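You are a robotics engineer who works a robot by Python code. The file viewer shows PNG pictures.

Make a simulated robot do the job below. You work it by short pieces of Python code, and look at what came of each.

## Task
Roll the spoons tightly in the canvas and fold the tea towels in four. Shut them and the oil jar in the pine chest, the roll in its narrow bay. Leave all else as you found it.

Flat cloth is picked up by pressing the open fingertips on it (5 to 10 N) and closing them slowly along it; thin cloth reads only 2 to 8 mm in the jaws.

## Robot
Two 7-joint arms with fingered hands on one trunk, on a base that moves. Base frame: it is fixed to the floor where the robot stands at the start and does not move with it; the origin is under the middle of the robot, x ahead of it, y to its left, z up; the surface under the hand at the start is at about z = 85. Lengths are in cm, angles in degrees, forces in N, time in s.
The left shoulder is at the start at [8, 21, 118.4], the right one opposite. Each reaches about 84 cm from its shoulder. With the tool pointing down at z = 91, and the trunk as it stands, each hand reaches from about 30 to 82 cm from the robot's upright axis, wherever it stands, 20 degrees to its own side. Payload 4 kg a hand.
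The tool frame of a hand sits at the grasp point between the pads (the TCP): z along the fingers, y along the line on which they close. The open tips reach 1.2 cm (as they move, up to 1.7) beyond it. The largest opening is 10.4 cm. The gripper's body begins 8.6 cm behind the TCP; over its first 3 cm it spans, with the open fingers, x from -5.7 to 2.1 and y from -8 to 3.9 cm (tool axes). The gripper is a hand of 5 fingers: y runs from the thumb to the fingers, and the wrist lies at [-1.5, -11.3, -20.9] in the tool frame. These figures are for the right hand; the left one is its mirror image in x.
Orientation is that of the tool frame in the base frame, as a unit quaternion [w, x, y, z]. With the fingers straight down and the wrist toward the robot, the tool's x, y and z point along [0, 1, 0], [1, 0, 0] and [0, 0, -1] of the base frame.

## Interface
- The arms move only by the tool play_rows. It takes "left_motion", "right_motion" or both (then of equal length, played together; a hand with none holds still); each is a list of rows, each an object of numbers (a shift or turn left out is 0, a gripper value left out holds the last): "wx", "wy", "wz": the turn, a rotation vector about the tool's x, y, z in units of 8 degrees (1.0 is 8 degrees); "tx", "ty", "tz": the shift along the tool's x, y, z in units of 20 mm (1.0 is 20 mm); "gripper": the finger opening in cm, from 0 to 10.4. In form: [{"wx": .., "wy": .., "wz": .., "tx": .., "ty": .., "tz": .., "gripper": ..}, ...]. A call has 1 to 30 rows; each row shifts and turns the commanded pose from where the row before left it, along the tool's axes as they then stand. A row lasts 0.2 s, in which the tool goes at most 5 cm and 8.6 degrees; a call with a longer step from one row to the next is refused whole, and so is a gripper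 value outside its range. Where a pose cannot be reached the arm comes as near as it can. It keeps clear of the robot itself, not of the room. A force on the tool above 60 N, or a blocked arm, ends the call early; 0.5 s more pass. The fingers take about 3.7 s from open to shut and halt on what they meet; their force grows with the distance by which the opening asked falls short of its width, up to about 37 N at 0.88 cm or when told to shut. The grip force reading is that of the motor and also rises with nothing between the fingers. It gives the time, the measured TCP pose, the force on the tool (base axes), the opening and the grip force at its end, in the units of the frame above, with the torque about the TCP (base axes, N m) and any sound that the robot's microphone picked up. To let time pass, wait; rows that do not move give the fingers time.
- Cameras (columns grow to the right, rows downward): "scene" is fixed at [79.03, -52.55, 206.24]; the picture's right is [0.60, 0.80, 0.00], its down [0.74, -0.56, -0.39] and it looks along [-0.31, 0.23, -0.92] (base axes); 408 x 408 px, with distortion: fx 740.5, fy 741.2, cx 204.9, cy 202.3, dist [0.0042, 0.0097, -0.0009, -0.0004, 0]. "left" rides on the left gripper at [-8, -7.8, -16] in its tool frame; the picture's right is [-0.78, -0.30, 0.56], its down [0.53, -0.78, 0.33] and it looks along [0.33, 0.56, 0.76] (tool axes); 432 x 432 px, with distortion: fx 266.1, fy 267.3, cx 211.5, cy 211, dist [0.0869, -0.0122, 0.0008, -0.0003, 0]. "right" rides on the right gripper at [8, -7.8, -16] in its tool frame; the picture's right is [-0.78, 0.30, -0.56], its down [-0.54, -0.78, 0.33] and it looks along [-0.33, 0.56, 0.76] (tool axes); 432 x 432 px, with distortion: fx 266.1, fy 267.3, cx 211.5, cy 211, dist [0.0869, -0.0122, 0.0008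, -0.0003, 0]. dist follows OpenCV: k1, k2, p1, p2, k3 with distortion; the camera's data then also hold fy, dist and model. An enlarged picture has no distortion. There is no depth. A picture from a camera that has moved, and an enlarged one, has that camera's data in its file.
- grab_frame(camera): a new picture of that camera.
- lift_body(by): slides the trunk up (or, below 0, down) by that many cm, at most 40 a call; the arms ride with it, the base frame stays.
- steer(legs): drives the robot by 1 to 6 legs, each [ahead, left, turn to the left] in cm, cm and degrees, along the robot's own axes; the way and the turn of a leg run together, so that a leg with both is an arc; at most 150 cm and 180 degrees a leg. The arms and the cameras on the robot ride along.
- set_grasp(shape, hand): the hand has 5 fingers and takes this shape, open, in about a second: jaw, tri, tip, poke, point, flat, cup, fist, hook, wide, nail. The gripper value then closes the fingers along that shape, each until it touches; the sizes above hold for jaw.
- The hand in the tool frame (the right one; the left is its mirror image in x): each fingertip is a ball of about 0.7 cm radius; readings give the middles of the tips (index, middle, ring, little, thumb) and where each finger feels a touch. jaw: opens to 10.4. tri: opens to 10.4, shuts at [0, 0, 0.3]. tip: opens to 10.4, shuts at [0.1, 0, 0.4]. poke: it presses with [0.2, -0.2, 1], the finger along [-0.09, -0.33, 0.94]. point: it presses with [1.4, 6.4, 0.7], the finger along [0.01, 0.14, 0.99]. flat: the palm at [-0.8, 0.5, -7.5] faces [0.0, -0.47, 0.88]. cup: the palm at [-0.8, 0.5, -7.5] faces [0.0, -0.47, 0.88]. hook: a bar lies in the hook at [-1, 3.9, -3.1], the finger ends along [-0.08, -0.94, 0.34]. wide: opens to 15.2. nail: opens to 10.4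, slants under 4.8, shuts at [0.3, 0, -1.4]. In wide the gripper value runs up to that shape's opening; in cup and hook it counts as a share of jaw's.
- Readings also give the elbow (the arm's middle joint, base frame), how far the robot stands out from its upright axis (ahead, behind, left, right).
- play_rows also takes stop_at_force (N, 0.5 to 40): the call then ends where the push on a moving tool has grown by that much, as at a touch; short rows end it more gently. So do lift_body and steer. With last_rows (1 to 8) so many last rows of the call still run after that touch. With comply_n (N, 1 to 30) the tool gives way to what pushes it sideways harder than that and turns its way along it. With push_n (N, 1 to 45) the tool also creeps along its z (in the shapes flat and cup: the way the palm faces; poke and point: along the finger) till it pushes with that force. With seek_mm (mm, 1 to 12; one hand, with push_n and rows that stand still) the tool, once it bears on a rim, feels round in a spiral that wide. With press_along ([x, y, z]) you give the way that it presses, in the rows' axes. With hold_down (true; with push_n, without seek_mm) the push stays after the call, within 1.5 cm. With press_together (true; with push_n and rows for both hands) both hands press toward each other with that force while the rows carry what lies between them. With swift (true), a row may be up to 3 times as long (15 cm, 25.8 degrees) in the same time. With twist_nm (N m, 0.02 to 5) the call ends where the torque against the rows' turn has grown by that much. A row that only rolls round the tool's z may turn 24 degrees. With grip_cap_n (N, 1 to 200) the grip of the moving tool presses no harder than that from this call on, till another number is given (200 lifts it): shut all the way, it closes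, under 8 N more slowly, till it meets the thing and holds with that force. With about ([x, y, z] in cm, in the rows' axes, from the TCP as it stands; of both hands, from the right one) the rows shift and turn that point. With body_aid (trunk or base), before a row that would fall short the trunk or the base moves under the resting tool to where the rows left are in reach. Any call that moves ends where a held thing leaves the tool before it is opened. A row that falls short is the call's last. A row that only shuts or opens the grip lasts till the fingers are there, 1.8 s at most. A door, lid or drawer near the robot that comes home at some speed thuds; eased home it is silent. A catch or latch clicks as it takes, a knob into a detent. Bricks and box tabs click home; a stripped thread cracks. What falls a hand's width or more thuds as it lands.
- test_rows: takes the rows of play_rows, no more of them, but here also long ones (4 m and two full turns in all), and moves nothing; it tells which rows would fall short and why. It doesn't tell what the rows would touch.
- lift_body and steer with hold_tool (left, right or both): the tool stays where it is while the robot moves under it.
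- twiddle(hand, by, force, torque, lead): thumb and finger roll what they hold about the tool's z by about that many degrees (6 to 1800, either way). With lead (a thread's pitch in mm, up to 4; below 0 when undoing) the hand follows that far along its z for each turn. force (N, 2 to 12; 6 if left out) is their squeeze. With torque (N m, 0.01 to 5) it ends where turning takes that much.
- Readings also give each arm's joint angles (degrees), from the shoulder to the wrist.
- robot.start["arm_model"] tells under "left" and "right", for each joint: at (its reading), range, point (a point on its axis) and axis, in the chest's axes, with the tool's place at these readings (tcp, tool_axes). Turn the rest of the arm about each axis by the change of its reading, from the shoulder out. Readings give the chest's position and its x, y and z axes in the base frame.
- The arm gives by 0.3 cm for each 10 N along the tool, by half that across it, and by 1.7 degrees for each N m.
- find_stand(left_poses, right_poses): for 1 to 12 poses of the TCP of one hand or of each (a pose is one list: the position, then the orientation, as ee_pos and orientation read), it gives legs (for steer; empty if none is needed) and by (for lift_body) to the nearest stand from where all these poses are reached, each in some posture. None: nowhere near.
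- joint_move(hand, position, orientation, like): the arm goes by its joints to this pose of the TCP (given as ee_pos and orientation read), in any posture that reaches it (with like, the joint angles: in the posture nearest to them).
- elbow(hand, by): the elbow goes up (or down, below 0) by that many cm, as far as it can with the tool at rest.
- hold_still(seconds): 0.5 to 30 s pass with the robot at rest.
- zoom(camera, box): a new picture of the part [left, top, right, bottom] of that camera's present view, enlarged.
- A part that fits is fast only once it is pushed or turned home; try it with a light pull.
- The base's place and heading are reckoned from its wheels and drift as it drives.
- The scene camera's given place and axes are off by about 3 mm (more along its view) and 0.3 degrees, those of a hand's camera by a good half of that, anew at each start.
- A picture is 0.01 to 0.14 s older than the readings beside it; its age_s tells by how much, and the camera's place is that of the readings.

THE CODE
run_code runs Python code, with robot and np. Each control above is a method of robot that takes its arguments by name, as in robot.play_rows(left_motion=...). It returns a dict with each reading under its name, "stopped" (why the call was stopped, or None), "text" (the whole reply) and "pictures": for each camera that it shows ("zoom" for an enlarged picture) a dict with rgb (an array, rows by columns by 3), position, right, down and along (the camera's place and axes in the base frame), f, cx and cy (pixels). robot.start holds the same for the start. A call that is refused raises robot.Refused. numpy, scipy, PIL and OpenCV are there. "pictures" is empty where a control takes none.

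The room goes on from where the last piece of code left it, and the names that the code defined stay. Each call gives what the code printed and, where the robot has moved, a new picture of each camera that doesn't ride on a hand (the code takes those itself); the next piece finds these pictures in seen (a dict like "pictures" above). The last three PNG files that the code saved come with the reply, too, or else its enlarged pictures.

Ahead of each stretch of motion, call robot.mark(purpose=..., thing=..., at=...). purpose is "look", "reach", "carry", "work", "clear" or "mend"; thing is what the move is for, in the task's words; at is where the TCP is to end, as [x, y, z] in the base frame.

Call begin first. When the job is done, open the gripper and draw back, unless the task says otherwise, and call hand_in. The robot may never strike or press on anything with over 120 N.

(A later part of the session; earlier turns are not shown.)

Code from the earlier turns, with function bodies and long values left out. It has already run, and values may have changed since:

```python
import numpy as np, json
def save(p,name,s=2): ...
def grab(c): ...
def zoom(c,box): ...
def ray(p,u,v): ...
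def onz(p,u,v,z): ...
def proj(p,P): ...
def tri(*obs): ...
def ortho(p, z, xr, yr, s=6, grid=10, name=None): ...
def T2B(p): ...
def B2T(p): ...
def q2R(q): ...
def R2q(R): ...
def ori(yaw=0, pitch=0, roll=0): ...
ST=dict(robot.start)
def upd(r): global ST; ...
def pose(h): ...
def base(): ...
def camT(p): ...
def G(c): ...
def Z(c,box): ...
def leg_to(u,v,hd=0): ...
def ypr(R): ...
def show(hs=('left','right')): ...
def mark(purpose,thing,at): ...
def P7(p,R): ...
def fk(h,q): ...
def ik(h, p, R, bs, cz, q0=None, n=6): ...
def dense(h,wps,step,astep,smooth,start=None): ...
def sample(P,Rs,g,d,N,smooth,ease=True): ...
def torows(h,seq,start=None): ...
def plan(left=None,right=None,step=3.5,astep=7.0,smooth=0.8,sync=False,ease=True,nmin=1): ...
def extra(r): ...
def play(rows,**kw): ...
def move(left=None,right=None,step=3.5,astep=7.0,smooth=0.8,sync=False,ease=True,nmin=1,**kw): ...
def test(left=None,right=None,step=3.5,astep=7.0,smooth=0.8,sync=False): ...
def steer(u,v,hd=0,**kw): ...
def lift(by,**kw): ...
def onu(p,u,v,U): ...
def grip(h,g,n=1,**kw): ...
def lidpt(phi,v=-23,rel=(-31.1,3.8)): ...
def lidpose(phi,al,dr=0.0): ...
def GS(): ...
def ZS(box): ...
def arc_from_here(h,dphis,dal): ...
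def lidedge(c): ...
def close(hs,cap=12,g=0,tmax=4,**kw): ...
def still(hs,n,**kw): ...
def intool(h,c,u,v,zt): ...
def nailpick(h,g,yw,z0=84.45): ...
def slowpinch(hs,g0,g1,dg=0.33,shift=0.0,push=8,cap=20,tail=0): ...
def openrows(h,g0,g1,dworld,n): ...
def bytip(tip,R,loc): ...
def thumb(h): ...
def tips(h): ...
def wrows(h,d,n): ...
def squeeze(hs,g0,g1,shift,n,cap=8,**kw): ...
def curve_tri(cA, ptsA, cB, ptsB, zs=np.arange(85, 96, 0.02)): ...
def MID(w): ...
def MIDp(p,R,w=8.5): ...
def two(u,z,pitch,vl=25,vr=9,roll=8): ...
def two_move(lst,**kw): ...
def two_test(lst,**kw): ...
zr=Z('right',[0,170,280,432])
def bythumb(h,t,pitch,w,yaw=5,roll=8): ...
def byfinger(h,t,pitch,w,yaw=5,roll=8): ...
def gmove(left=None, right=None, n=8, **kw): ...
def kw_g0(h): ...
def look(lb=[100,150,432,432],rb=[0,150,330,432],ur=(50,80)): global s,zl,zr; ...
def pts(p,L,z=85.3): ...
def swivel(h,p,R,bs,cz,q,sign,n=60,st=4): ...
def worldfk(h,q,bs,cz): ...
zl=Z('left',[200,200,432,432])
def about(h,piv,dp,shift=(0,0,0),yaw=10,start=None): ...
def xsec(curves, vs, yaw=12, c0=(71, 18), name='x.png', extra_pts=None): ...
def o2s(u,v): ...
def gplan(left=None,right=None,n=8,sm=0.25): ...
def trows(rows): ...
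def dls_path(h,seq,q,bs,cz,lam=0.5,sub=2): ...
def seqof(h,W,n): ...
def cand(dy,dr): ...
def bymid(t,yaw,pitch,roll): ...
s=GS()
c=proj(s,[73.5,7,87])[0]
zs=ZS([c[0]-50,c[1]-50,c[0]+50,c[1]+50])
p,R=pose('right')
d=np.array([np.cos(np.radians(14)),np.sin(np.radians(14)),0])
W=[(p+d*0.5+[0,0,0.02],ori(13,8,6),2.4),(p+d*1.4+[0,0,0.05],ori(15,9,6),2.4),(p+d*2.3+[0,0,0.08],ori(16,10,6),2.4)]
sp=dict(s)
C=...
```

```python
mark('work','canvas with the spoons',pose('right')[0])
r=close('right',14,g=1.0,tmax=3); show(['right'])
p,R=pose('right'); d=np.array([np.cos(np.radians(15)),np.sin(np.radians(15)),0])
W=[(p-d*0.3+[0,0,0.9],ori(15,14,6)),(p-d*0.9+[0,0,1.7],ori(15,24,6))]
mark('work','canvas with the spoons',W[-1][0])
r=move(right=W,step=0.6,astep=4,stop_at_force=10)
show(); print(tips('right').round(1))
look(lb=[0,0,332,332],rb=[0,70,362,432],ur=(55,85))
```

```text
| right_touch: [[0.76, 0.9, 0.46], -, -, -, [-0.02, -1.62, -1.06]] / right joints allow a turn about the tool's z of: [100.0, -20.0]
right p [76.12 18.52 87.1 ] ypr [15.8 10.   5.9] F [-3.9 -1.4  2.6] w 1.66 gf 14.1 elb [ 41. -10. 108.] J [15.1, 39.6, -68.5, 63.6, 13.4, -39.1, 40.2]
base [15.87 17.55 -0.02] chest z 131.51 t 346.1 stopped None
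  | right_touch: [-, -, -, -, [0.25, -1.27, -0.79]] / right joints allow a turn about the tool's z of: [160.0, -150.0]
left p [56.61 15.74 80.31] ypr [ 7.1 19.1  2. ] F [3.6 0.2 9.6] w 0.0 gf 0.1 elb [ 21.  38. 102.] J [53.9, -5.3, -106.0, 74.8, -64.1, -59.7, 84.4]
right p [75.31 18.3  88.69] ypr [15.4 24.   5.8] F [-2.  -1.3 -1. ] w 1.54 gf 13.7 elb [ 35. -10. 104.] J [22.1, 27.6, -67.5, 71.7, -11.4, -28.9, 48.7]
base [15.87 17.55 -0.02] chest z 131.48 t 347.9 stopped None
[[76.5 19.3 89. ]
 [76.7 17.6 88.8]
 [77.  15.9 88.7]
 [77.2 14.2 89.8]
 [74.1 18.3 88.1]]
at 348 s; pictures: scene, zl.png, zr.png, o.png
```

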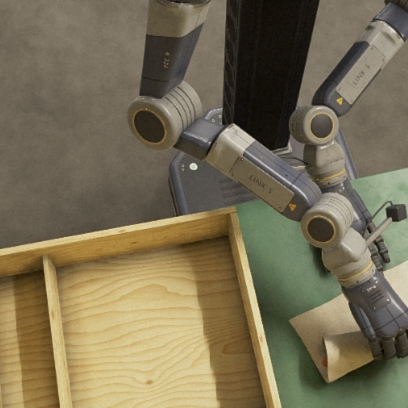

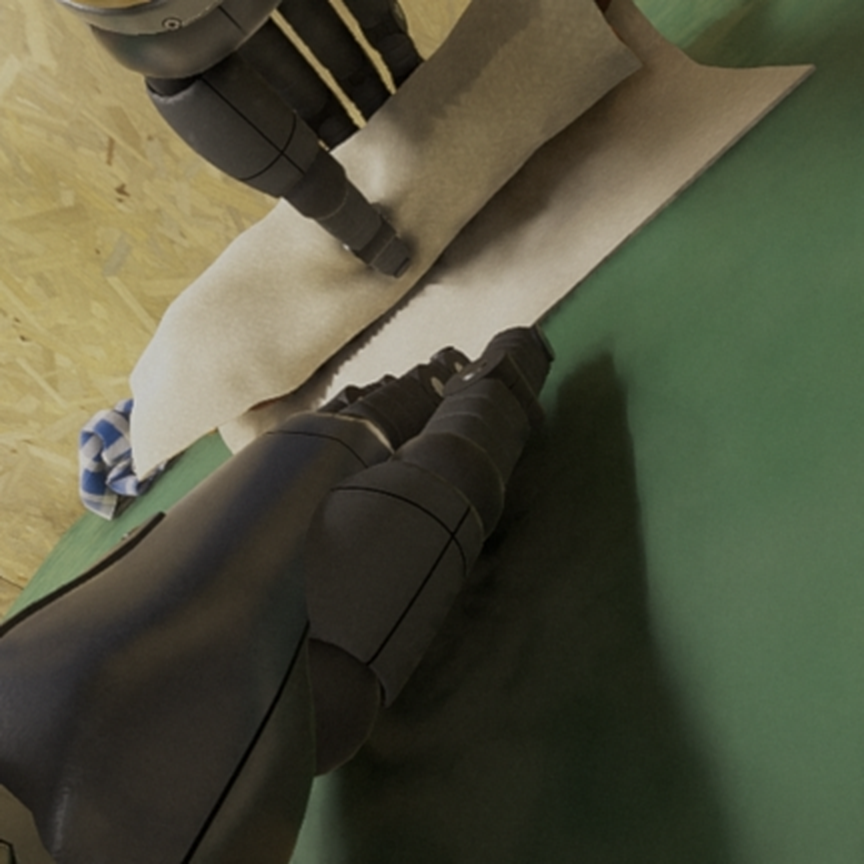

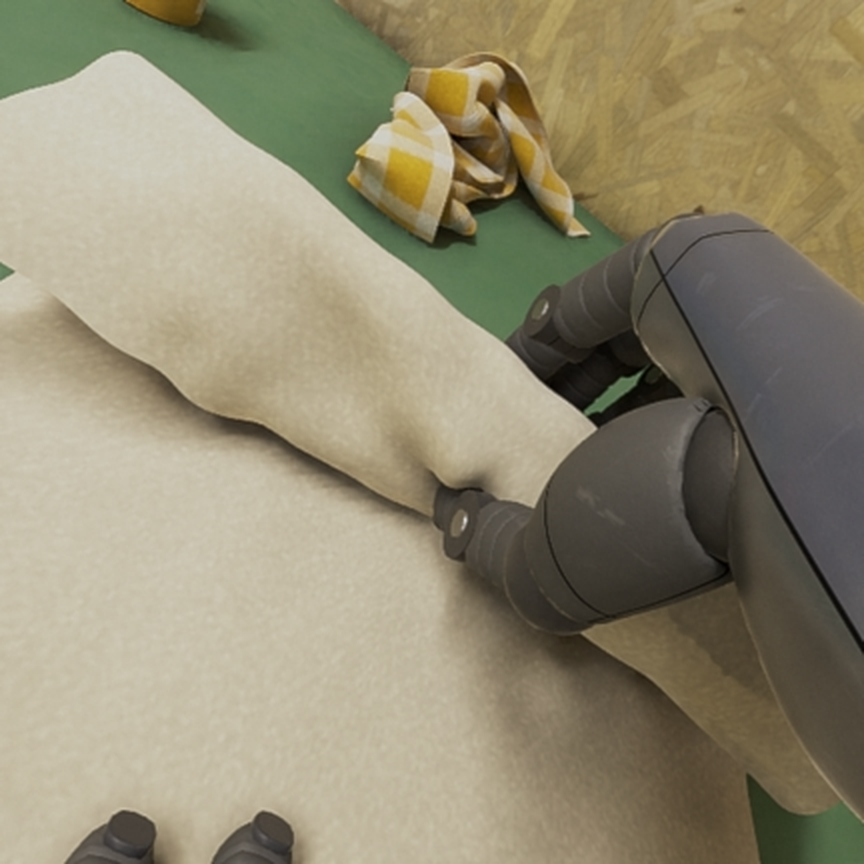

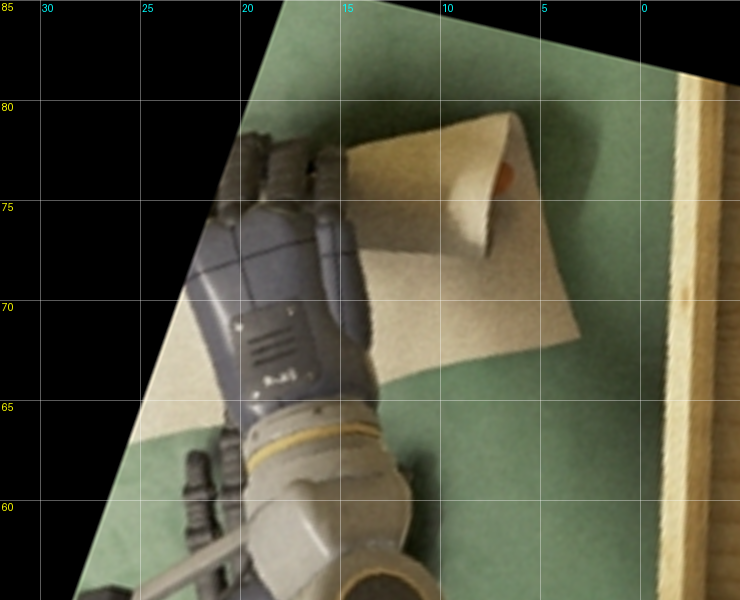

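```python
WL=[bymid([65.0,18.6,87.3],5,18,2),bymid([63.5,25,88.2],-10,17,1),bymid([63.5,28.0,87.6],-20,16,0)]
th=thumb('right')
WR=[about('right',th,1,(0,0,0),yaw=15),about('right',th,10,(0,0,0.1),yaw=15),about('right',th,29,(-0.3,-0.1,0.3),yaw=15)]
bs=base(); cz=ST['chest position'][2]
print(dls_path('left',seqof('left',WL,12),ST['left_joint angles'],bs,cz)[[3,7,11]].round(0))
print(dls_path('right',seqof('right',WR,12),ST['right_joint angles'],bs,cz)[[3,7,9,11]].round(0))
rows=plan(WL,WR,step=2.0,astep=4,sync=True); print(trows(rows),len(rows['left_motion']))
```

```text
[[  47.    6. -111.   83.  -50.  -68.   84.]
 [  59.   43. -143.  100.  -33.  -62.   99.]
 [  63.   56. -148.  101.  -38.  -45.  106.]]
[[  21.   27.  -67.   70.  -13.  -27.   50.]
 [  18.   19.  -55.   69.  -36.  -16.   60.]
 [   5.   12.  -34.   66. -114.   -8.  126.]
 [  19.   14.  -56.   60. -139.  -25.  157.]]
True 12
at 348 s; pictures: scene
```

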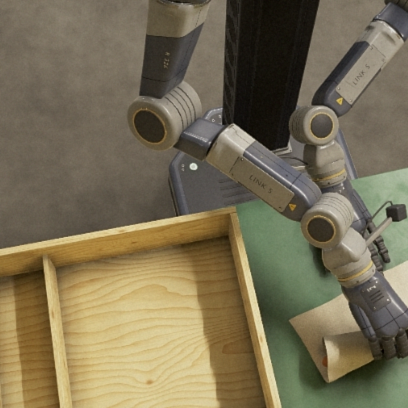

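```python
WL=[bymid([65.0,18.6,87.3],5,18,2),bymid([64.0,25,88.2],-7,17,1),bymid([64.0,28.0,87.6],-14,16,0)]
rows=plan(WL,WR,step=2.0,astep=4,sync=True)
if trows(rows):
    mark('work','canvas with the spoons',WR[-1][0]); r=play(rows)
show(); print(tips('left').round(1),tips('right').round(1))
look(lb=[0,0,332,332],rb=[0,70,362,432],ur=(55,85))
```

```text
| right_touch: [-, -, -, -, [0.11, -1.29, -1.07]] / left joints allow a turn about the tool's z of: [310.0, -160.0] / right joints allow a turn about the tool's z of: [300.0, -300.0]
left p [54.32 29.34 82.75] ypr [-13.7  15.   -0.2] F [-0.7 -1.7  1.5] w 9.6 gf 0.1 elb [ 34.  61. 114.] J [64.3, 50.4, -146.5, 101.3, -34.1, -51.8, 101.9]
right p [74.65 18.16 89.52] ypr [15.6 52.9  5.3] F [-1.7 -0.1 -0.1] w 1.15 gf 6.9 elb [ 25.   1. 102.] J [-54.3, 10.5, 41.1, 61.2, -17.3, 21.2, 12.5]
base [15.87 17.55 -0.02] chest z 131.55 t 353.2 stopped None
[[62.5 26.1 87.6]
 [64.  28.1 87.3]
 [63.7 30.5 87.6]
 [61.8 33.2 88.2]
 [57.4 24.4 88.8]] [[75.4 19.  90.3]
 [75.8 17.4 90. ]
 [76.  15.6 89.8]
 [76.  13.9 90.9]
 [73.9 18.2 88.3]]
at 354 s; pictures: scene, zl.png, zr.png, o.png
```

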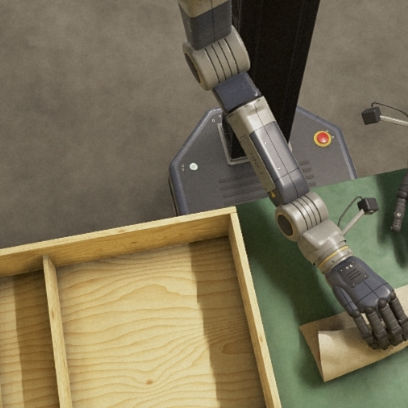

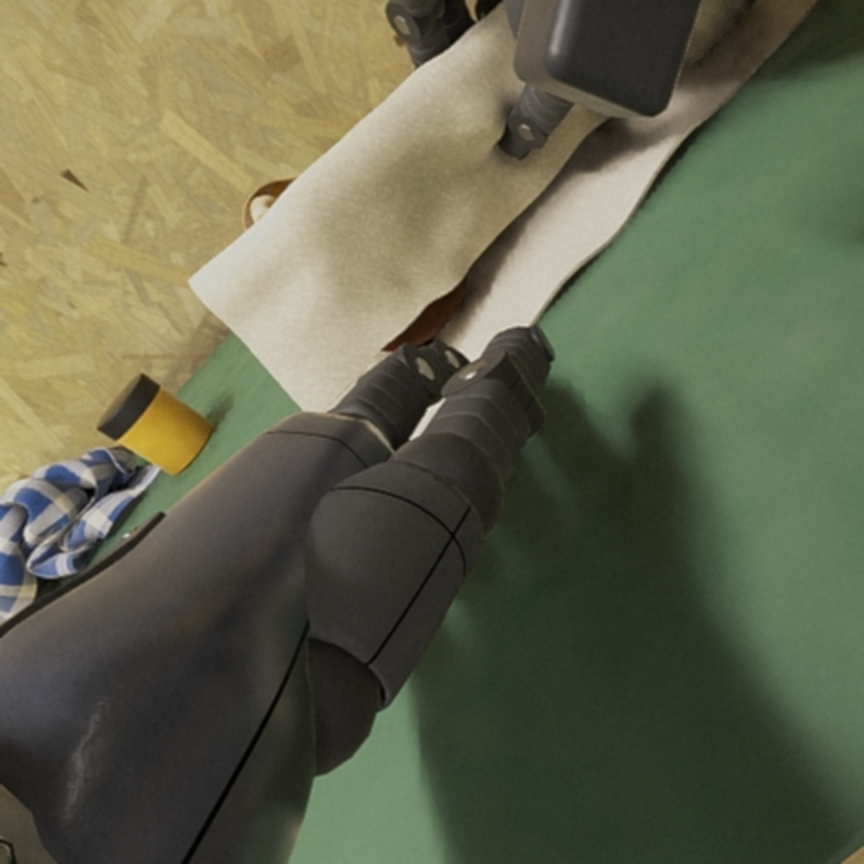

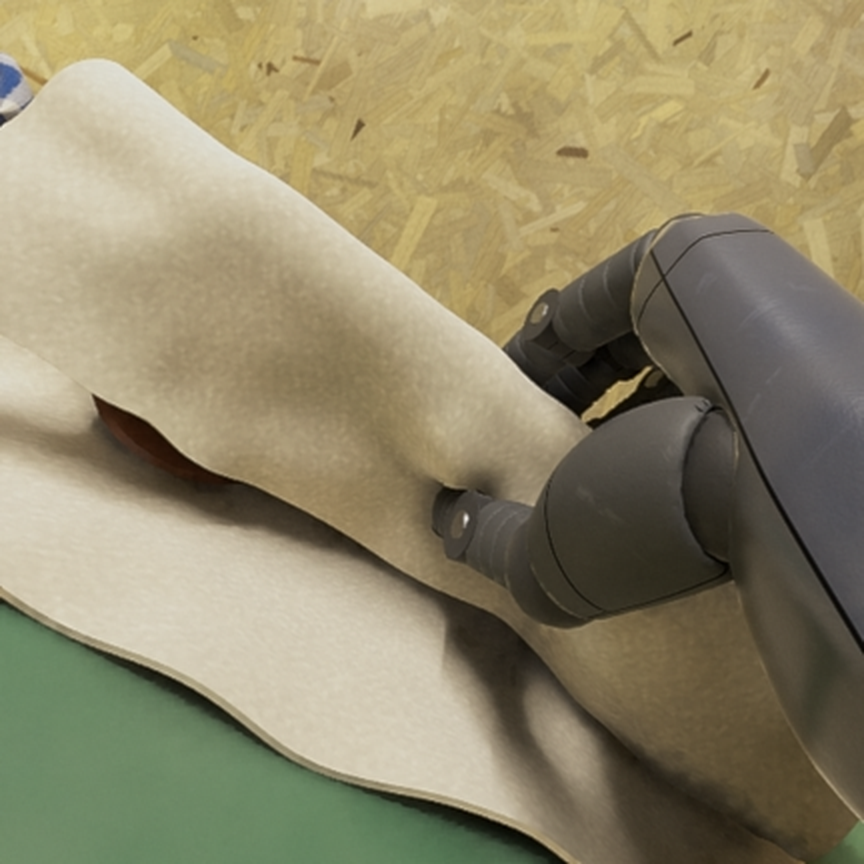

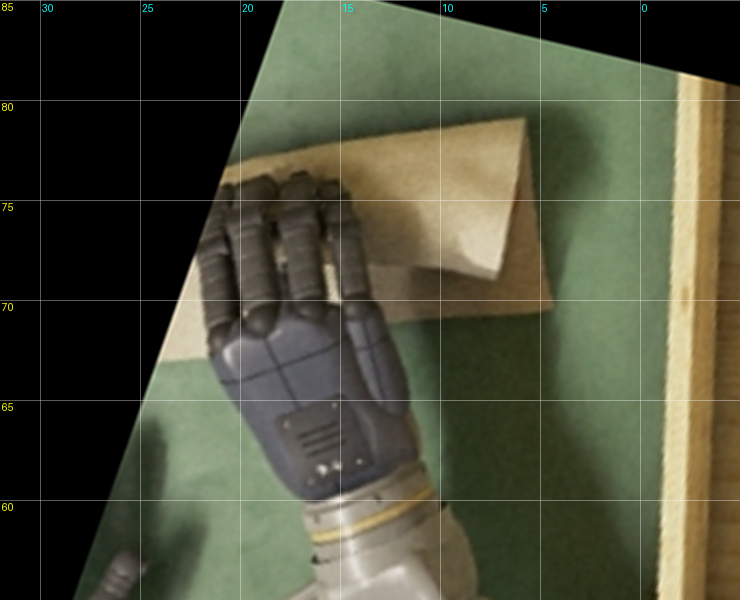

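```python
EL=[(335,405),(385,350),(430,303),(465,272),(500,232),(540,195),(575,152),(605,122)]
ER=[(0,335),(50,365),(95,395),(145,420),(185,455),(230,478),(280,497),(330,525),(385,562),(440,592),(505,617),(550,665),(600,720),(680,780),(790,862)]
def ctri(pa,A,pb,B,sa=None,sb=None):
    sa=sa or pa['rgb'].shape[0]/864; sb=sb or pb['rgb'].shape[0]/864
    B=np.array(B,float); t=np.linspace(0,len(B)-1,300); Bd=np.stack([np.interp(t,np.arange(len(B)),B[:,k]) for k in (0,1)],1)
    for a in A:
        best=min((tri((pa,a[0]*sa,a[1]*sa),(pb,b[0]*sb,b[1]*sb)) for b in Bd[::2]),key=lambda x:x[1][0])
        print(a,best[0].round(1),best[1])
ctri(zl,EL,zr,ER)
pts(zr,ER[::2],85.3); pts(zr,ER[::2],86.3)
pts(zr,[(95,405),(130,455),(200,482)],85.6)
```

```text
(335, 405) [74.1 31.9 85.7] [0.11, 0.11]
(385, 350) [71.3 28.1 86.8] [0.0, 0.0]
(430, 303) [71.4 25.4 86.7] [0.0, 0.0]
(465, 272) [74.2 23.4 85.7] [0.0, 0.0]
(500, 232) [74.8 21.  85.6] [0.02, 0.02]
(540, 195) [76.  18.5 85.1] [0.02, 0.02]
(575, 152) [77.3 15.8 84.9] [0.02, 0.02]
(605, 122) [77.3 13.9 84.9] [0.05, 0.05]
(0, 335) [74.7 32.3 85.3]
(95, 395) [74.7 29.  85.3]
(185, 455) [74.5 25.7 85.3]
(280, 497) [75.5 22.9 85.3]
(385, 562) [75.5 19.1 85.3]
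(505, 617) [76.9 14.9 85.3]
(600, 720) [74.1 11.6 85.3]
(790, 862) [72.9  5.9 85.3]
(0, 335) [72.4 30.7 86.3]
(95, 395) [72.3 27.8 86.3]
(185, 455) [72.2 25.  86.3]
(280, 497) [73.1 22.5 86.3]
(385, 562) [73.1 19.2 86.3]
(505, 617) [74.3 15.4 86.3]
(600, 720) [71.9 12.6 86.3]
(790, 862) [70.8  7.6 86.3]
(95, 405) [73.4 28.2 85.6]
(130, 455) [72.  26.1 85.6]
(200, 482) [72.8 24.5 85.6]
at 354 s; pictures: none, as the robot has not moved
```

```python
th=thumb('right'); print(th)
d=np.array([np.cos(np.radians(12)),np.sin(np.radians(12)),0])
W1=[about('right',th,-2,-d*1.0+[0,0,-0.8],yaw=15),about('right',th,-7,-d*1.9+[0,0,-1.85],yaw=15)]
WL1=[bymid([66,27,87.0],-12,16,0),bymid([67.3,26.6,86.6],-10,16,0)]
bs=base(); cz=ST['chest position'][2]
Q=dls_path('right',seqof('right',W1,6),ST['right_joint angles'],bs,cz); print(Q[-1].round(0))
rows=plan(WL1,W1,step=0.7,astep=3,sync=True)
if trows(rows):
    mark('work','canvas with the spoons',W1[-1][0]); r=play(rows,stop_at_force=12)
show(); print(tips('left').round(1),tips('right').round(1))
look(lb=[0,0,332,332],rb=[0,70,362,432],ur=(55,85))
```

```text
[73.92 18.25 88.32]
[-56.   8.  40.  64. -16.  12.  14.]
  | right_touch: [-, -, -, -, [0.03, -1.37, -1.27]] / left joints allow a turn about the tool's z of: [320.0, -130.0] / right joints allow a turn about the tool's z of: [0.0, 0.0]
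left p [57.73 27.24 82.11] ypr [-9.9 15.6 -0.6] F [-0.9 -0.   0.6] w 9.6 gf 0.0 elb [ 34.  58. 111.] J [58.6, 44.7, -137.7, 95.4, -30.1, -53.0, 98.4]
right p [72.93 17.85 87.54] ypr [15.5 46.3  5.4] F [-0.3 -0.7  1.7] w 1.17 gf 7.2 elb [ 24.  -1. 102.] J [-58.0, 7.4, 41.8, 65.3, -13.2, 12.8, 11.4]
base [15.87 17.55 -0.02] chest z 131.55 t 355.8 stopped None
[[66.  24.6 87. ]
 [67.5 26.7 86.7]
 [66.9 29.  87. ]
 [64.9 31.6 87.6]
 [61.1 22.6 88.2]] [[73.8 18.8 88.2]
 [74.  17.1 88. ]
 [74.4 15.3 87.7]
 [74.4 13.7 88.9]
 [72.1 17.8 86.5]]
at 356 s; pictures: scene, zl.png, zr.png, o.png
```

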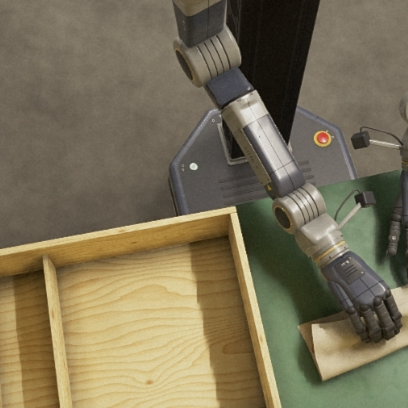

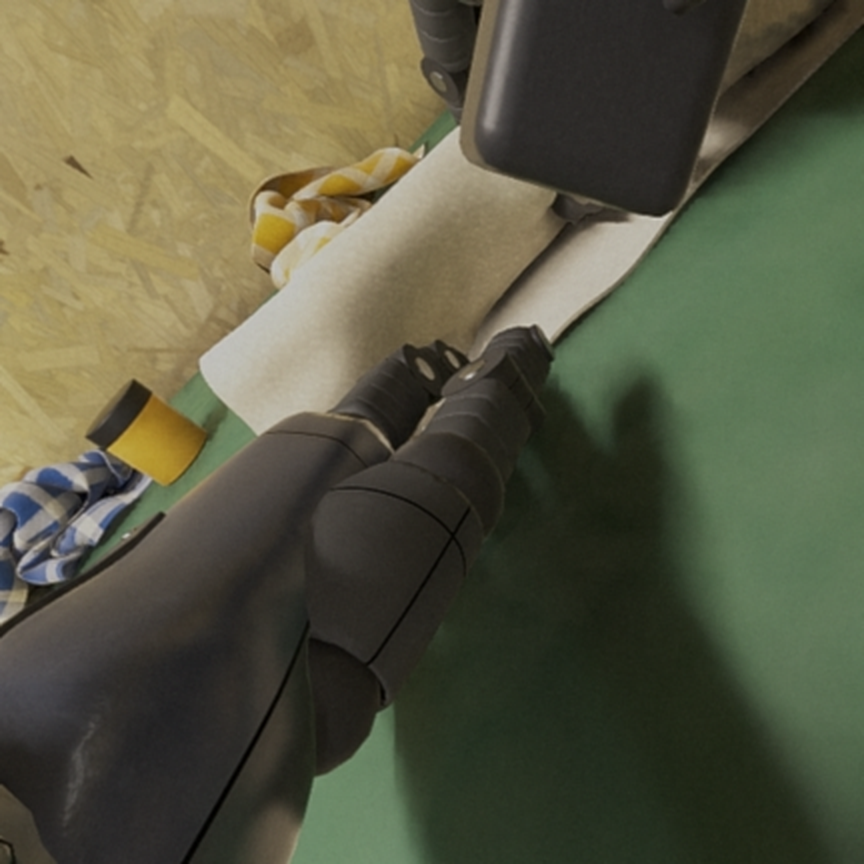

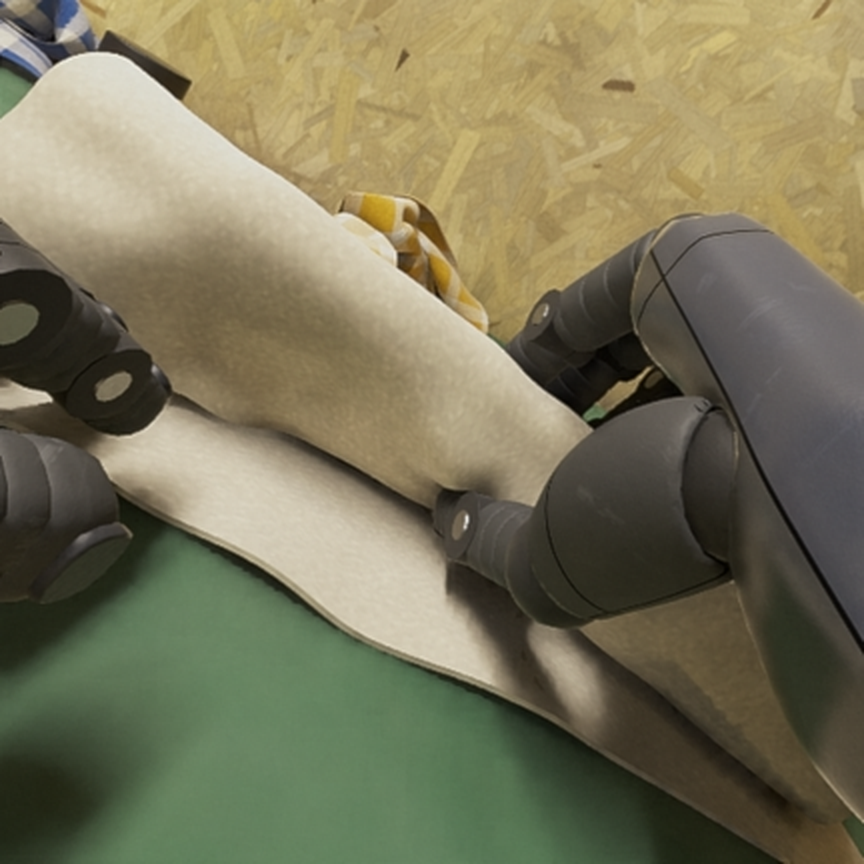

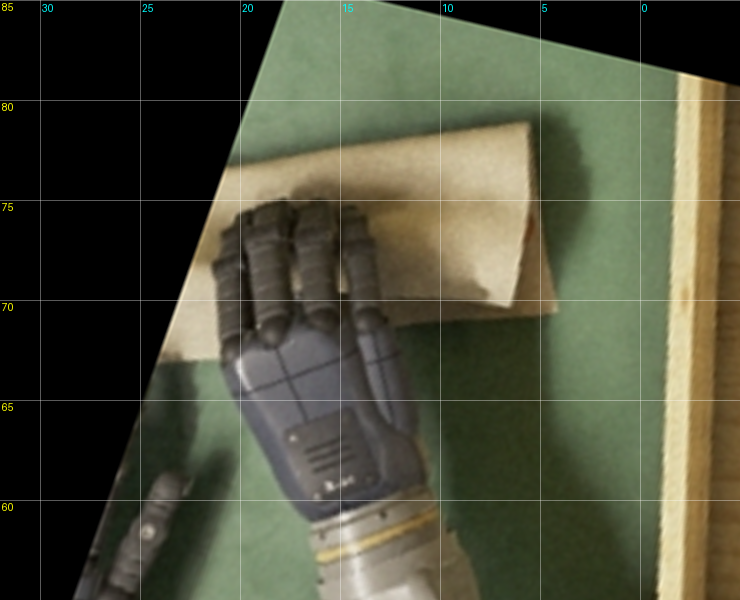

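```python
def cand2(y1,y2,r1,r2):
    return [bythumb('right',[72.7,17.9,86.45],38,3.4,yaw=y1,roll=r1),bythumb('right',[73.7,18.0,86.4],29,5.4,yaw=y2,roll=r2),bythumb('right',[74.7,18.1,86.4],22,6.0,yaw=8,roll=5)]
WL2=[bymid([68.6,26.5,86.55],-10,16,0)+(9.6,),bymid([70.6,26.5,86.55],-10,16,0)+(9.6,),bymid([72.0,26.5,86.55],-10,16,0)+(9.6,)]
for y1,y2 in ((15,12),(12,8),(9,5),(6,2)):
    for r1,r2 in ((5,5),(1,0),(9,10)):
        Wc=cand2(y1,y2,r1,r2); Q=dls_path('right',seqof('right',Wc,12),ST['right_joint angles'],bs,cz)
        t=robot.test_rows(**gplan(None,Wc,n=12))['text']
        print(y1,y2,r1,r2,'every row' in t,Q[3].round(0),Q[7].round(0),Q[-1].round(0))
```

```text
15 12 5 5 True [-37.  11.  18.  68. -21.  -3.  22.] [-32.  17.  13.  66. -16. -18.  18.] [-33.  24.  15.  62. -19. -27.  21.]
15 12 1 0 True [-63.  15.  51.  68. -15.  -2.   5.] [-60.  24.  53.  66. -21. -15.   2.] [-53.  29.  50.  62. -16. -24.  -2.]
15 12 9 10 True [ -1.  11. -24.  67. -33.  -2.  45.] [  8.  20. -42.  66. -15. -17.  41.] [ -1.  27. -38.  62. -20. -32.  48.]
12 8 5 5 True [-60.  14.  47.  68. -15.  -2.   9.] [-58.  23.  50.  66. -19. -15.   7.] [-51.  28.  46.  62. -16. -24.   1.]
12 8 1 0 True [-74.  19.  67.  67. -11.  -1.  -6.] [-70.  33.  75.  65. -22. -11. -11.] [-59.  34.  64.  62. -12. -23. -16.]
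12 8 9 10 True [-32.  10.  13.  67. -21.  -2.  26.] [-27.  17.   7.  66. -15. -17.  24.] [-28.  23.   8.  62. -20. -28.  25.]
9 5 5 5 True [-72.  18.  65.  67. -10.  -1.  -3.] [-68.  30.  70.  66. -18. -13.  -7.] [-57.  33.  61.  62. -13. -23. -12.]
9 5 1 0 True [-79.  24.  77.  67.  -9.   1. -14.] [-72.  39.  86.  65. -20.  -8. -22.] [-61.  37.  72.  62. -10. -22. -25.]
9 5 9 10 True [-57.  13.  44.  67. -14.  -2.  12.] [-52.  20.  42.  66. -14. -15.  11.] [-48.  27.  40.  62. -17. -25.   5.]
6 2 5 5 True [-78.  23.  75.  67.  -7.   1. -11.] [-72.  36.  82.  65. -16.  -9. -18.] [-60.  36.  70.  62. -11. -22. -22.]
6 2 1 0 True [-81.  28.  83.  66.  -7.   3. -22.] [-73.  45.  94.  64. -18.  -4. -32.] [-62.  40.  77.  62.  -7. -22. -32.]
6 2 9 10 True [-71.  17.  62.  67.  -9.  -1.   1.] [-65.  26.  64.  66. -13. -13.  -2.] [-56.  32.  58.  62. -14. -23.  -9.]
at 356 s; pictures: scene
```

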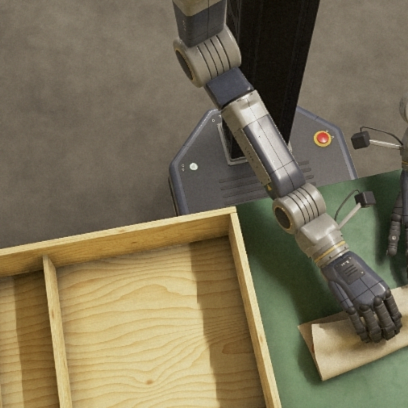

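```python
W=cand2(15,12,8,9)
rows=gplan(WL2,W,n=13)
for r_ in rows['left_motion']: r_.pop('gripper')
if trows(rows):
    mark('work','canvas with the spoons',W[-1][0]); r=play(rows)
show(); print(tips('left').round(1),tips('right').round(1))
look(lb=[0,0,332,332],rb=[0,70,362,432],ur=(55,85))
```

```text
| left joints allow a turn about the tool's z of: [200.0, -90.0] / right joints allow a turn about the tool's z of: [110.0, -40.0]
left p [62.51 27.2  82.01] ypr [-10.2  16.1   0.4] F [-2.2 -1.5  1.4] w 9.6 gf 0.0 elb [ 37.  57. 111.] J [51.8, 45.5, -128.8, 89.4, -24.9, -49.0, 95.2]
right p [78.02 18.54 88.11] ypr [ 7.8 21.7  5.1] F [-3.3 -0.8  1.7] w 5.96 gf 0.1 elb [ 35.  -4. 104.] J [-3.1, 24.7, -32.6, 64.6, -19.2, -32.6, 43.9]
base [15.87 17.55 -0.02] chest z 131.44 t 358.8 stopped None
[[70.7 24.4 87. ]
 [72.2 26.5 86.7]
 [71.7 28.9 87. ]
 [69.6 31.5 87.6]
 [65.8 22.4 88. ]] [[81.4 19.6 89.1]
 [81.8 17.9 89. ]
 [82.  16.3 89.2]
 [82.  14.7 90.3]
 [74.5 18.1 86.4]]
at 359 s; pictures: scene, zl.png, zr.png, o.png
```

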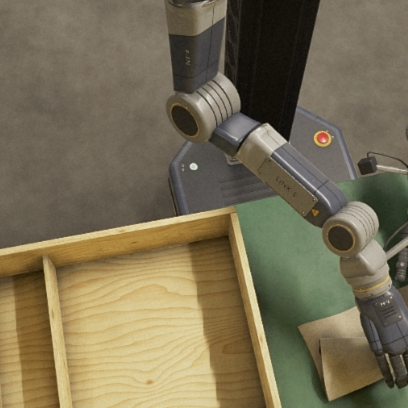

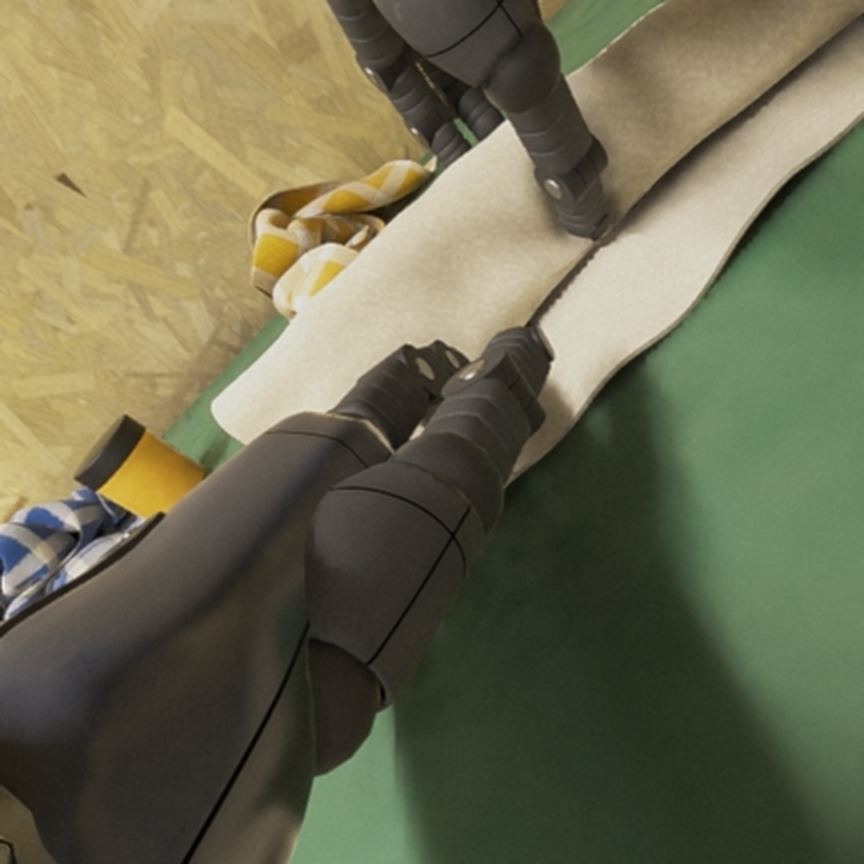

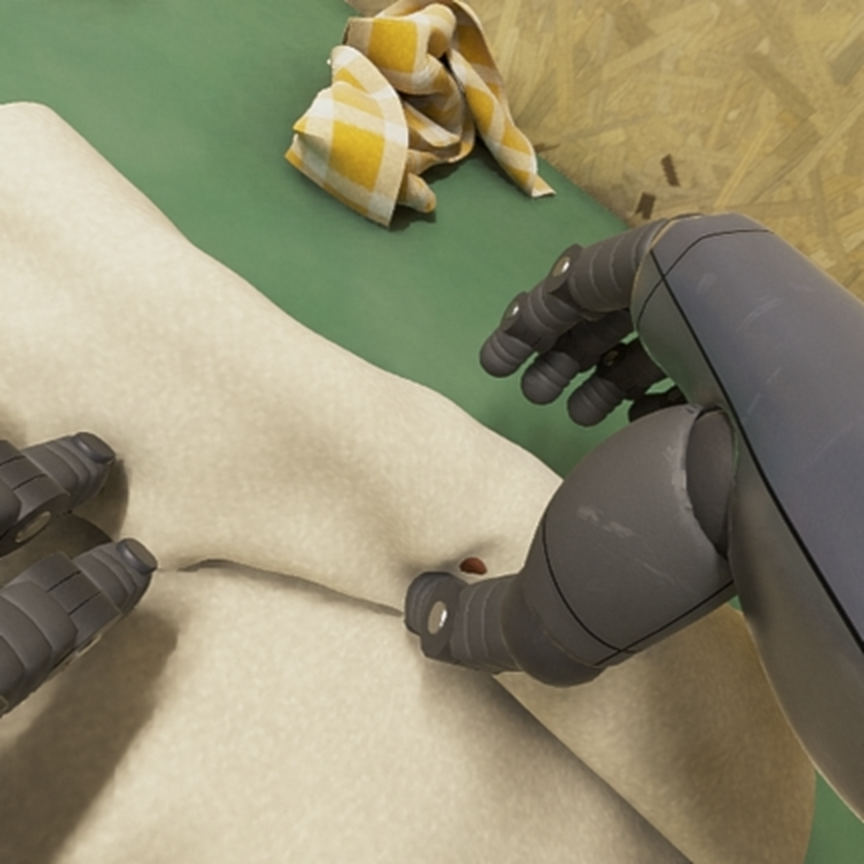

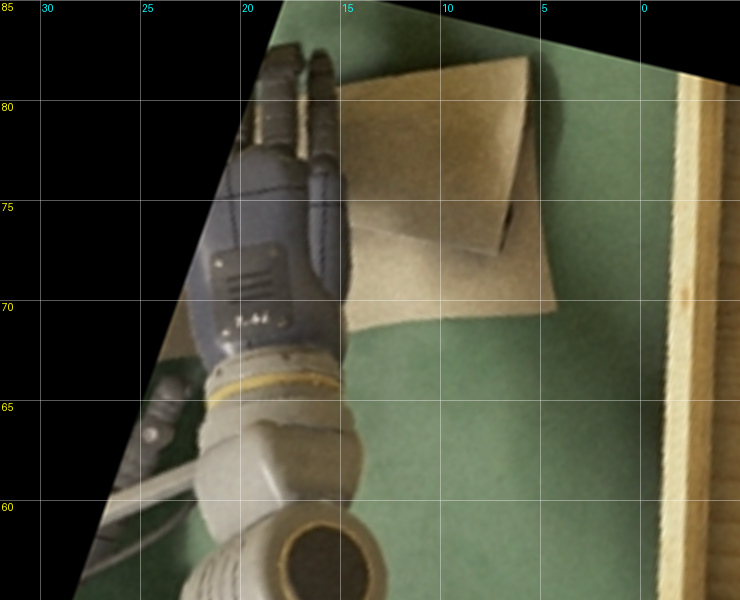

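```python
th=thumb('right')
W=[bythumb('right',[th[0]+0.1,th[1],86.4],14,6.2,yaw=8,roll=6),bythumb('right',[th[0]+0.3,th[1],86.4],6,6.2,yaw=8,roll=6),bythumb('right',[th[0]+0.5,th[1],86.35],1,6.2,yaw=8,roll=6)]
WL=[bymid([69.5,25.5,87.3],-8,17,0)+(9.6,),bymid([69.0,20.5,87.3],0,18,2)+(9.6,),bymid([70.1,18.0,86.35],4,18,2)+(9.6,)]
bs=base(); cz=ST['chest position'][2]
print(dls_path('left',seqof('left',WL,12),ST['left_joint angles'],bs,cz)[[3,7,11]].round(0))
print(dls_path('right',seqof('right',W,12),ST['right_joint angles'],bs,cz)[[3,7,11]].round(0))
rows=gplan(WL,W,n=10)
for r_ in rows['left_motion']: r_.pop('gripper')
if trows(rows):
    mark('reach','canvas with the spoons',WL[-1][0]); r=play(rows)
    mark('work','canvas with the spoons',WL[-1][0]); r=still('left',7,push_n=9,hold_down=True)
show(); print(tips('left').round(1),tips('right').round(1))
look(lb=[0,0,332,332],rb=[0,70,362,432],ur=(55,85))
```

```text
[[  53.   42. -131.   92.  -28.  -55.   96.]
 [  36.   27. -113.   84.  -32.  -69.   92.]
 [  17.   24.  -95.   75.  -33.  -71.   94.]]
[[ -3.  31. -34.  60.  -6. -39.  37.]
 [ -5.  37. -34.  54.   4. -45.  32.]
 [ -6.  41. -33.  49.   9. -48.  29.]]
  | left joints allow a turn about the tool's z of: [150.0, -80.0] / right joints allow a turn about the tool's z of: [60.0, -70.0]
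  | left joints allow a turn about the tool's z of: [110.0, -90.0]
left p [60.58 16.5  80.44] ypr [ 3.9 18.3  1.9] F [-0.7 -0.1  3.6] w 9.6 gf 0.0 elb [ 34.  44. 104.] J [17.4, 22.2, -95.5, 73.9, -35.5, -70.0, 95.1]
right p [78.79 18.53 86.7 ] ypr [8.2 1.1 6. ] F [-1.5 -0.1 -0.2] w 6.23 gf 0.1 elb [ 42.  -3. 107.] J [-5.6, 39.8, -32.8, 50.9, 8.2, -49.1, 29.2]
base [15.87 17.55 -0.02] chest z 131.52 t 363.9 stopped None
[[69.  15.8 85.7]
 [70.1 18.1 85.8]
 [68.8 20.3 85.9]
 [66.2 22.3 86.4]
 [64.7 12.5 86.5]] [[82.4 19.7 86.4]
 [82.7 18.  86.3]
 [82.9 16.3 86.5]
 [83.4 14.8 87.5]
 [75.  18.  86.4]]
at 364 s; pictures: scene, zl.png, zr.png, o.png
```

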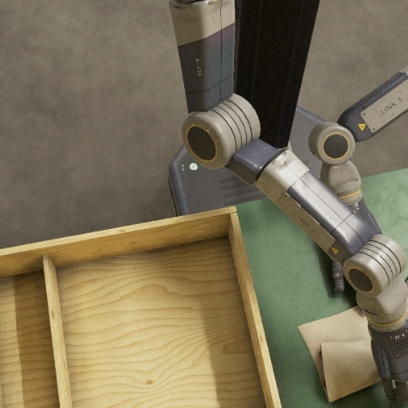

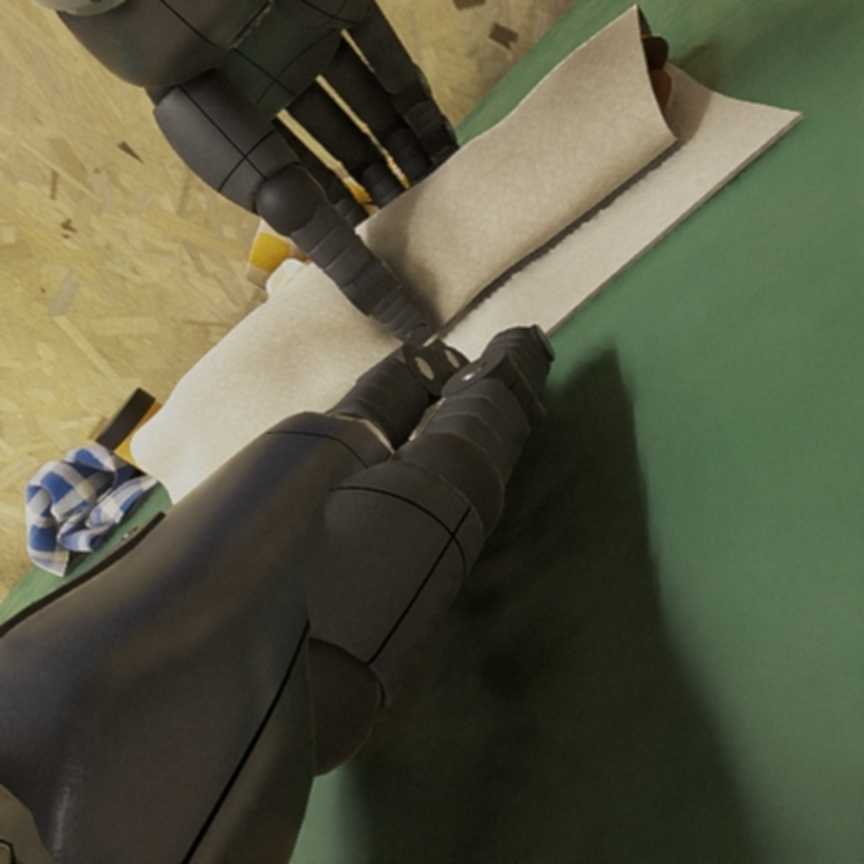

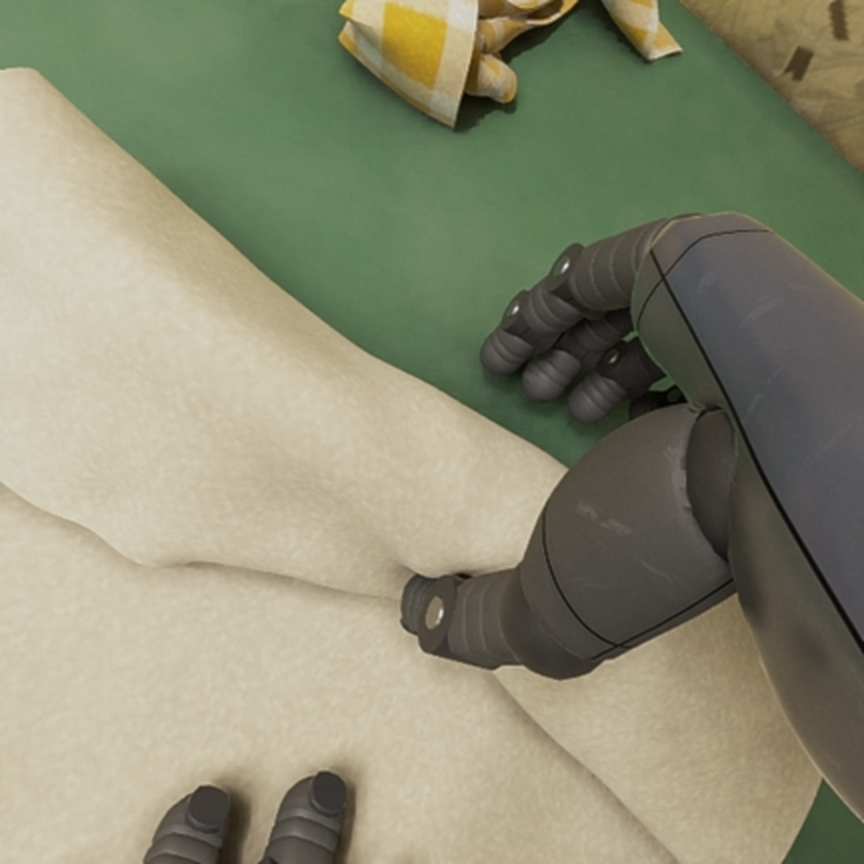

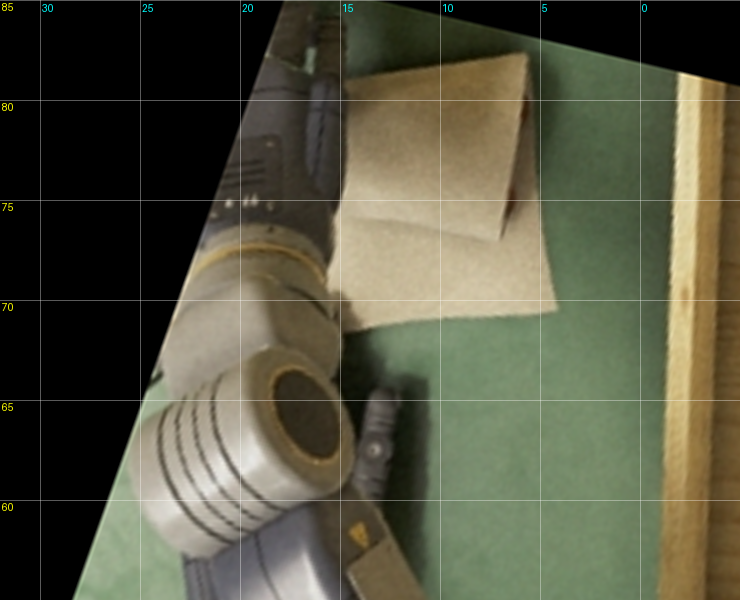

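```python
r=still('left',5,push_n=9,hold_down=True); show(['left'])
W=[byfinger('right',[82.1,19.0,86.3],1,4.4,yaw=8,roll=6),byfinger('right',[81.8,19.0,86.3],2,2.2,yaw=8,roll=6)]
mark('work','canvas with the spoons',W[-1][0])
r=play(gplan(None,W,n=10),grip_cap_n=10)
if not r['stopped']: r=still('right',2)
show(); print(tips('right').round(1))
look(lb=[0,0,332,332],rb=[0,70,362,432],ur=(60,90))
```

```text
| left joints allow a turn about the tool's z of: [110.0, -100.0]
left p [60.62 16.5  80.09] ypr [ 3.9 19.2  1.9] F [-0.2 -0.1  8.2] w 0.0 gf 0.1 elb [ 34.  44. 104.] J [16.9, 22.0, -95.5, 72.6, -36.9, -69.7, 96.6]
base [15.87 17.55 -0.02] chest z 131.53 t 365.4 stopped None
  | right_touch: [-, -, -, -, [0.15, -1.14, -0.33]] / right joints allow a turn about the tool's z of: [60.0, -60.0]
  | right_touch: [-, -, -, -, [0.01, -1.29, -0.43]] / right joints allow a turn about the tool's z of: [60.0, -60.0]
left p [60.67 16.52 80.21] ypr [ 3.9 19.6  1.9] F [0.1 0.5 9.2] w 9.6 gf 0.0 elb [ 34.  44. 104.] J [16.9, 22.0, -95.5, 72.6, -37.2, -69.7, 96.8]
right p [80.   18.73 86.8 ] ypr [8.  2.  6.2] F [-1.4 -1.   2.7] w 1.88 gf 1.5 elb [ 43.  -2. 108.] J [-6.6, 41.8, -32.3, 47.2, 8.7, -46.6, 29.2]
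base [15.87 17.55 -0.02] chest z 131.52 t 368.9 stopped None
[[81.5 19.5 86.5]
 [81.9 18.  86.4]
 [81.7 16.2 86.5]
 [82.  14.6 87.4]
 [78.2 18.5 86.4]]
at 369 s; pictures: scene, zl.png, zr.png, o.png
```

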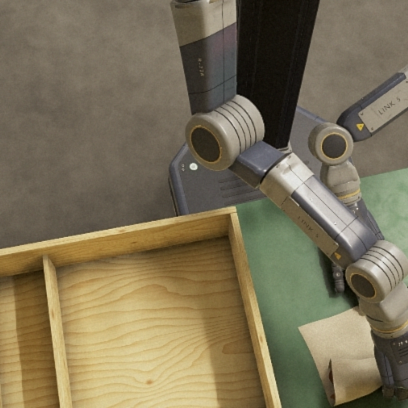

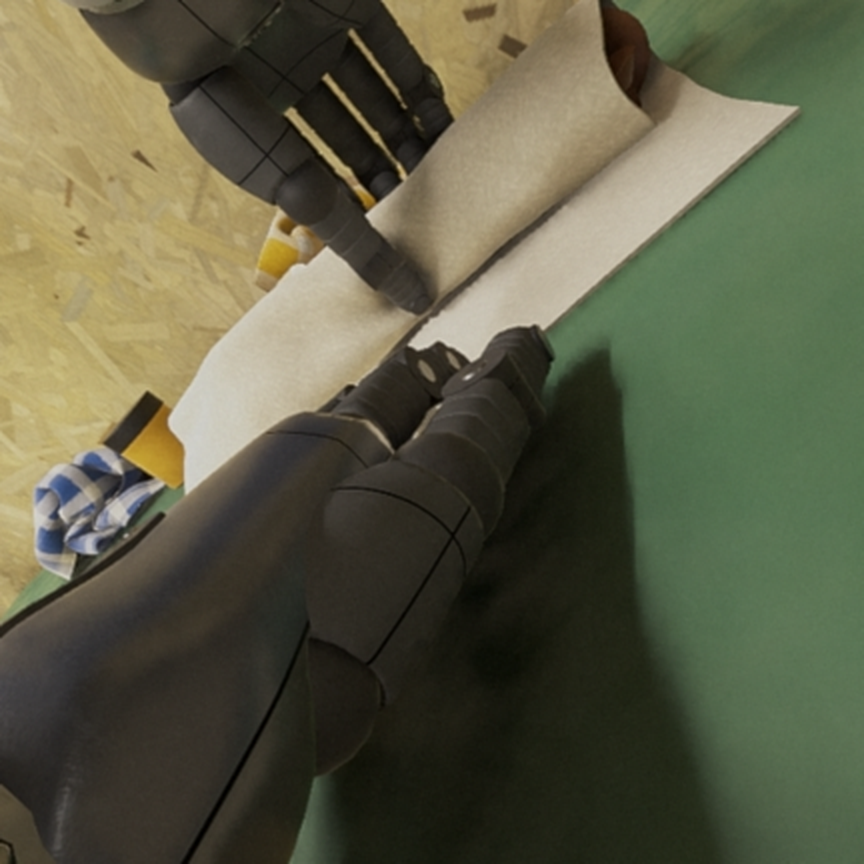

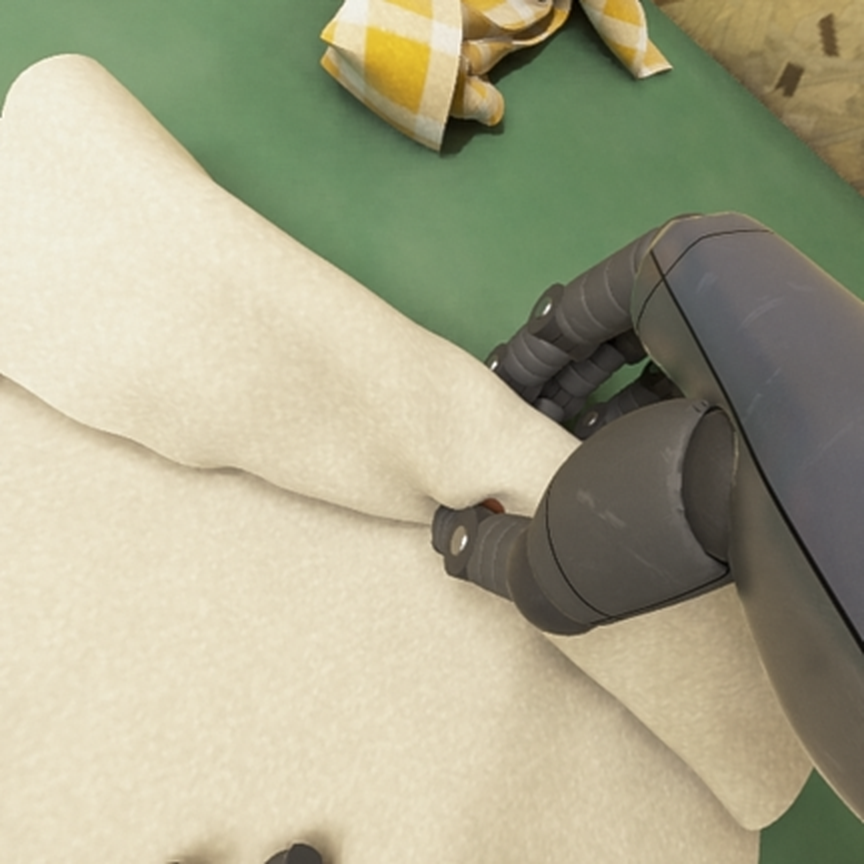

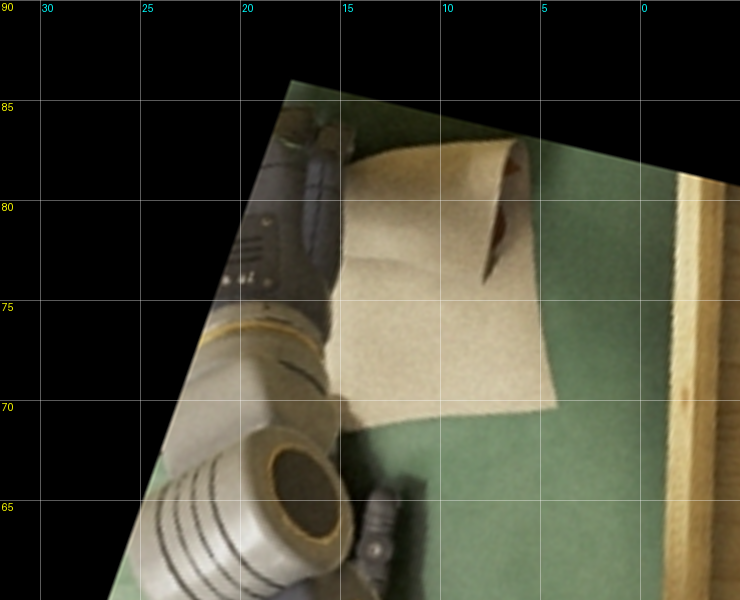

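```python
s=GS(); c=proj(s,[78,9,86.5])[0]; print(c); zs=ZS([c[0]-42,324,c[0]+42,408]); save(zs,'o.png',2)
z1=Z('left',[190,0,290,100]); save(z1,'zl.png',2)
z2=Z('right',[0,170,200,320]); save(z2,'zr.png',2)
```

```text
[341.39 369.38]
at 369 s; pictures: o.png, zl.png, zr.png
```

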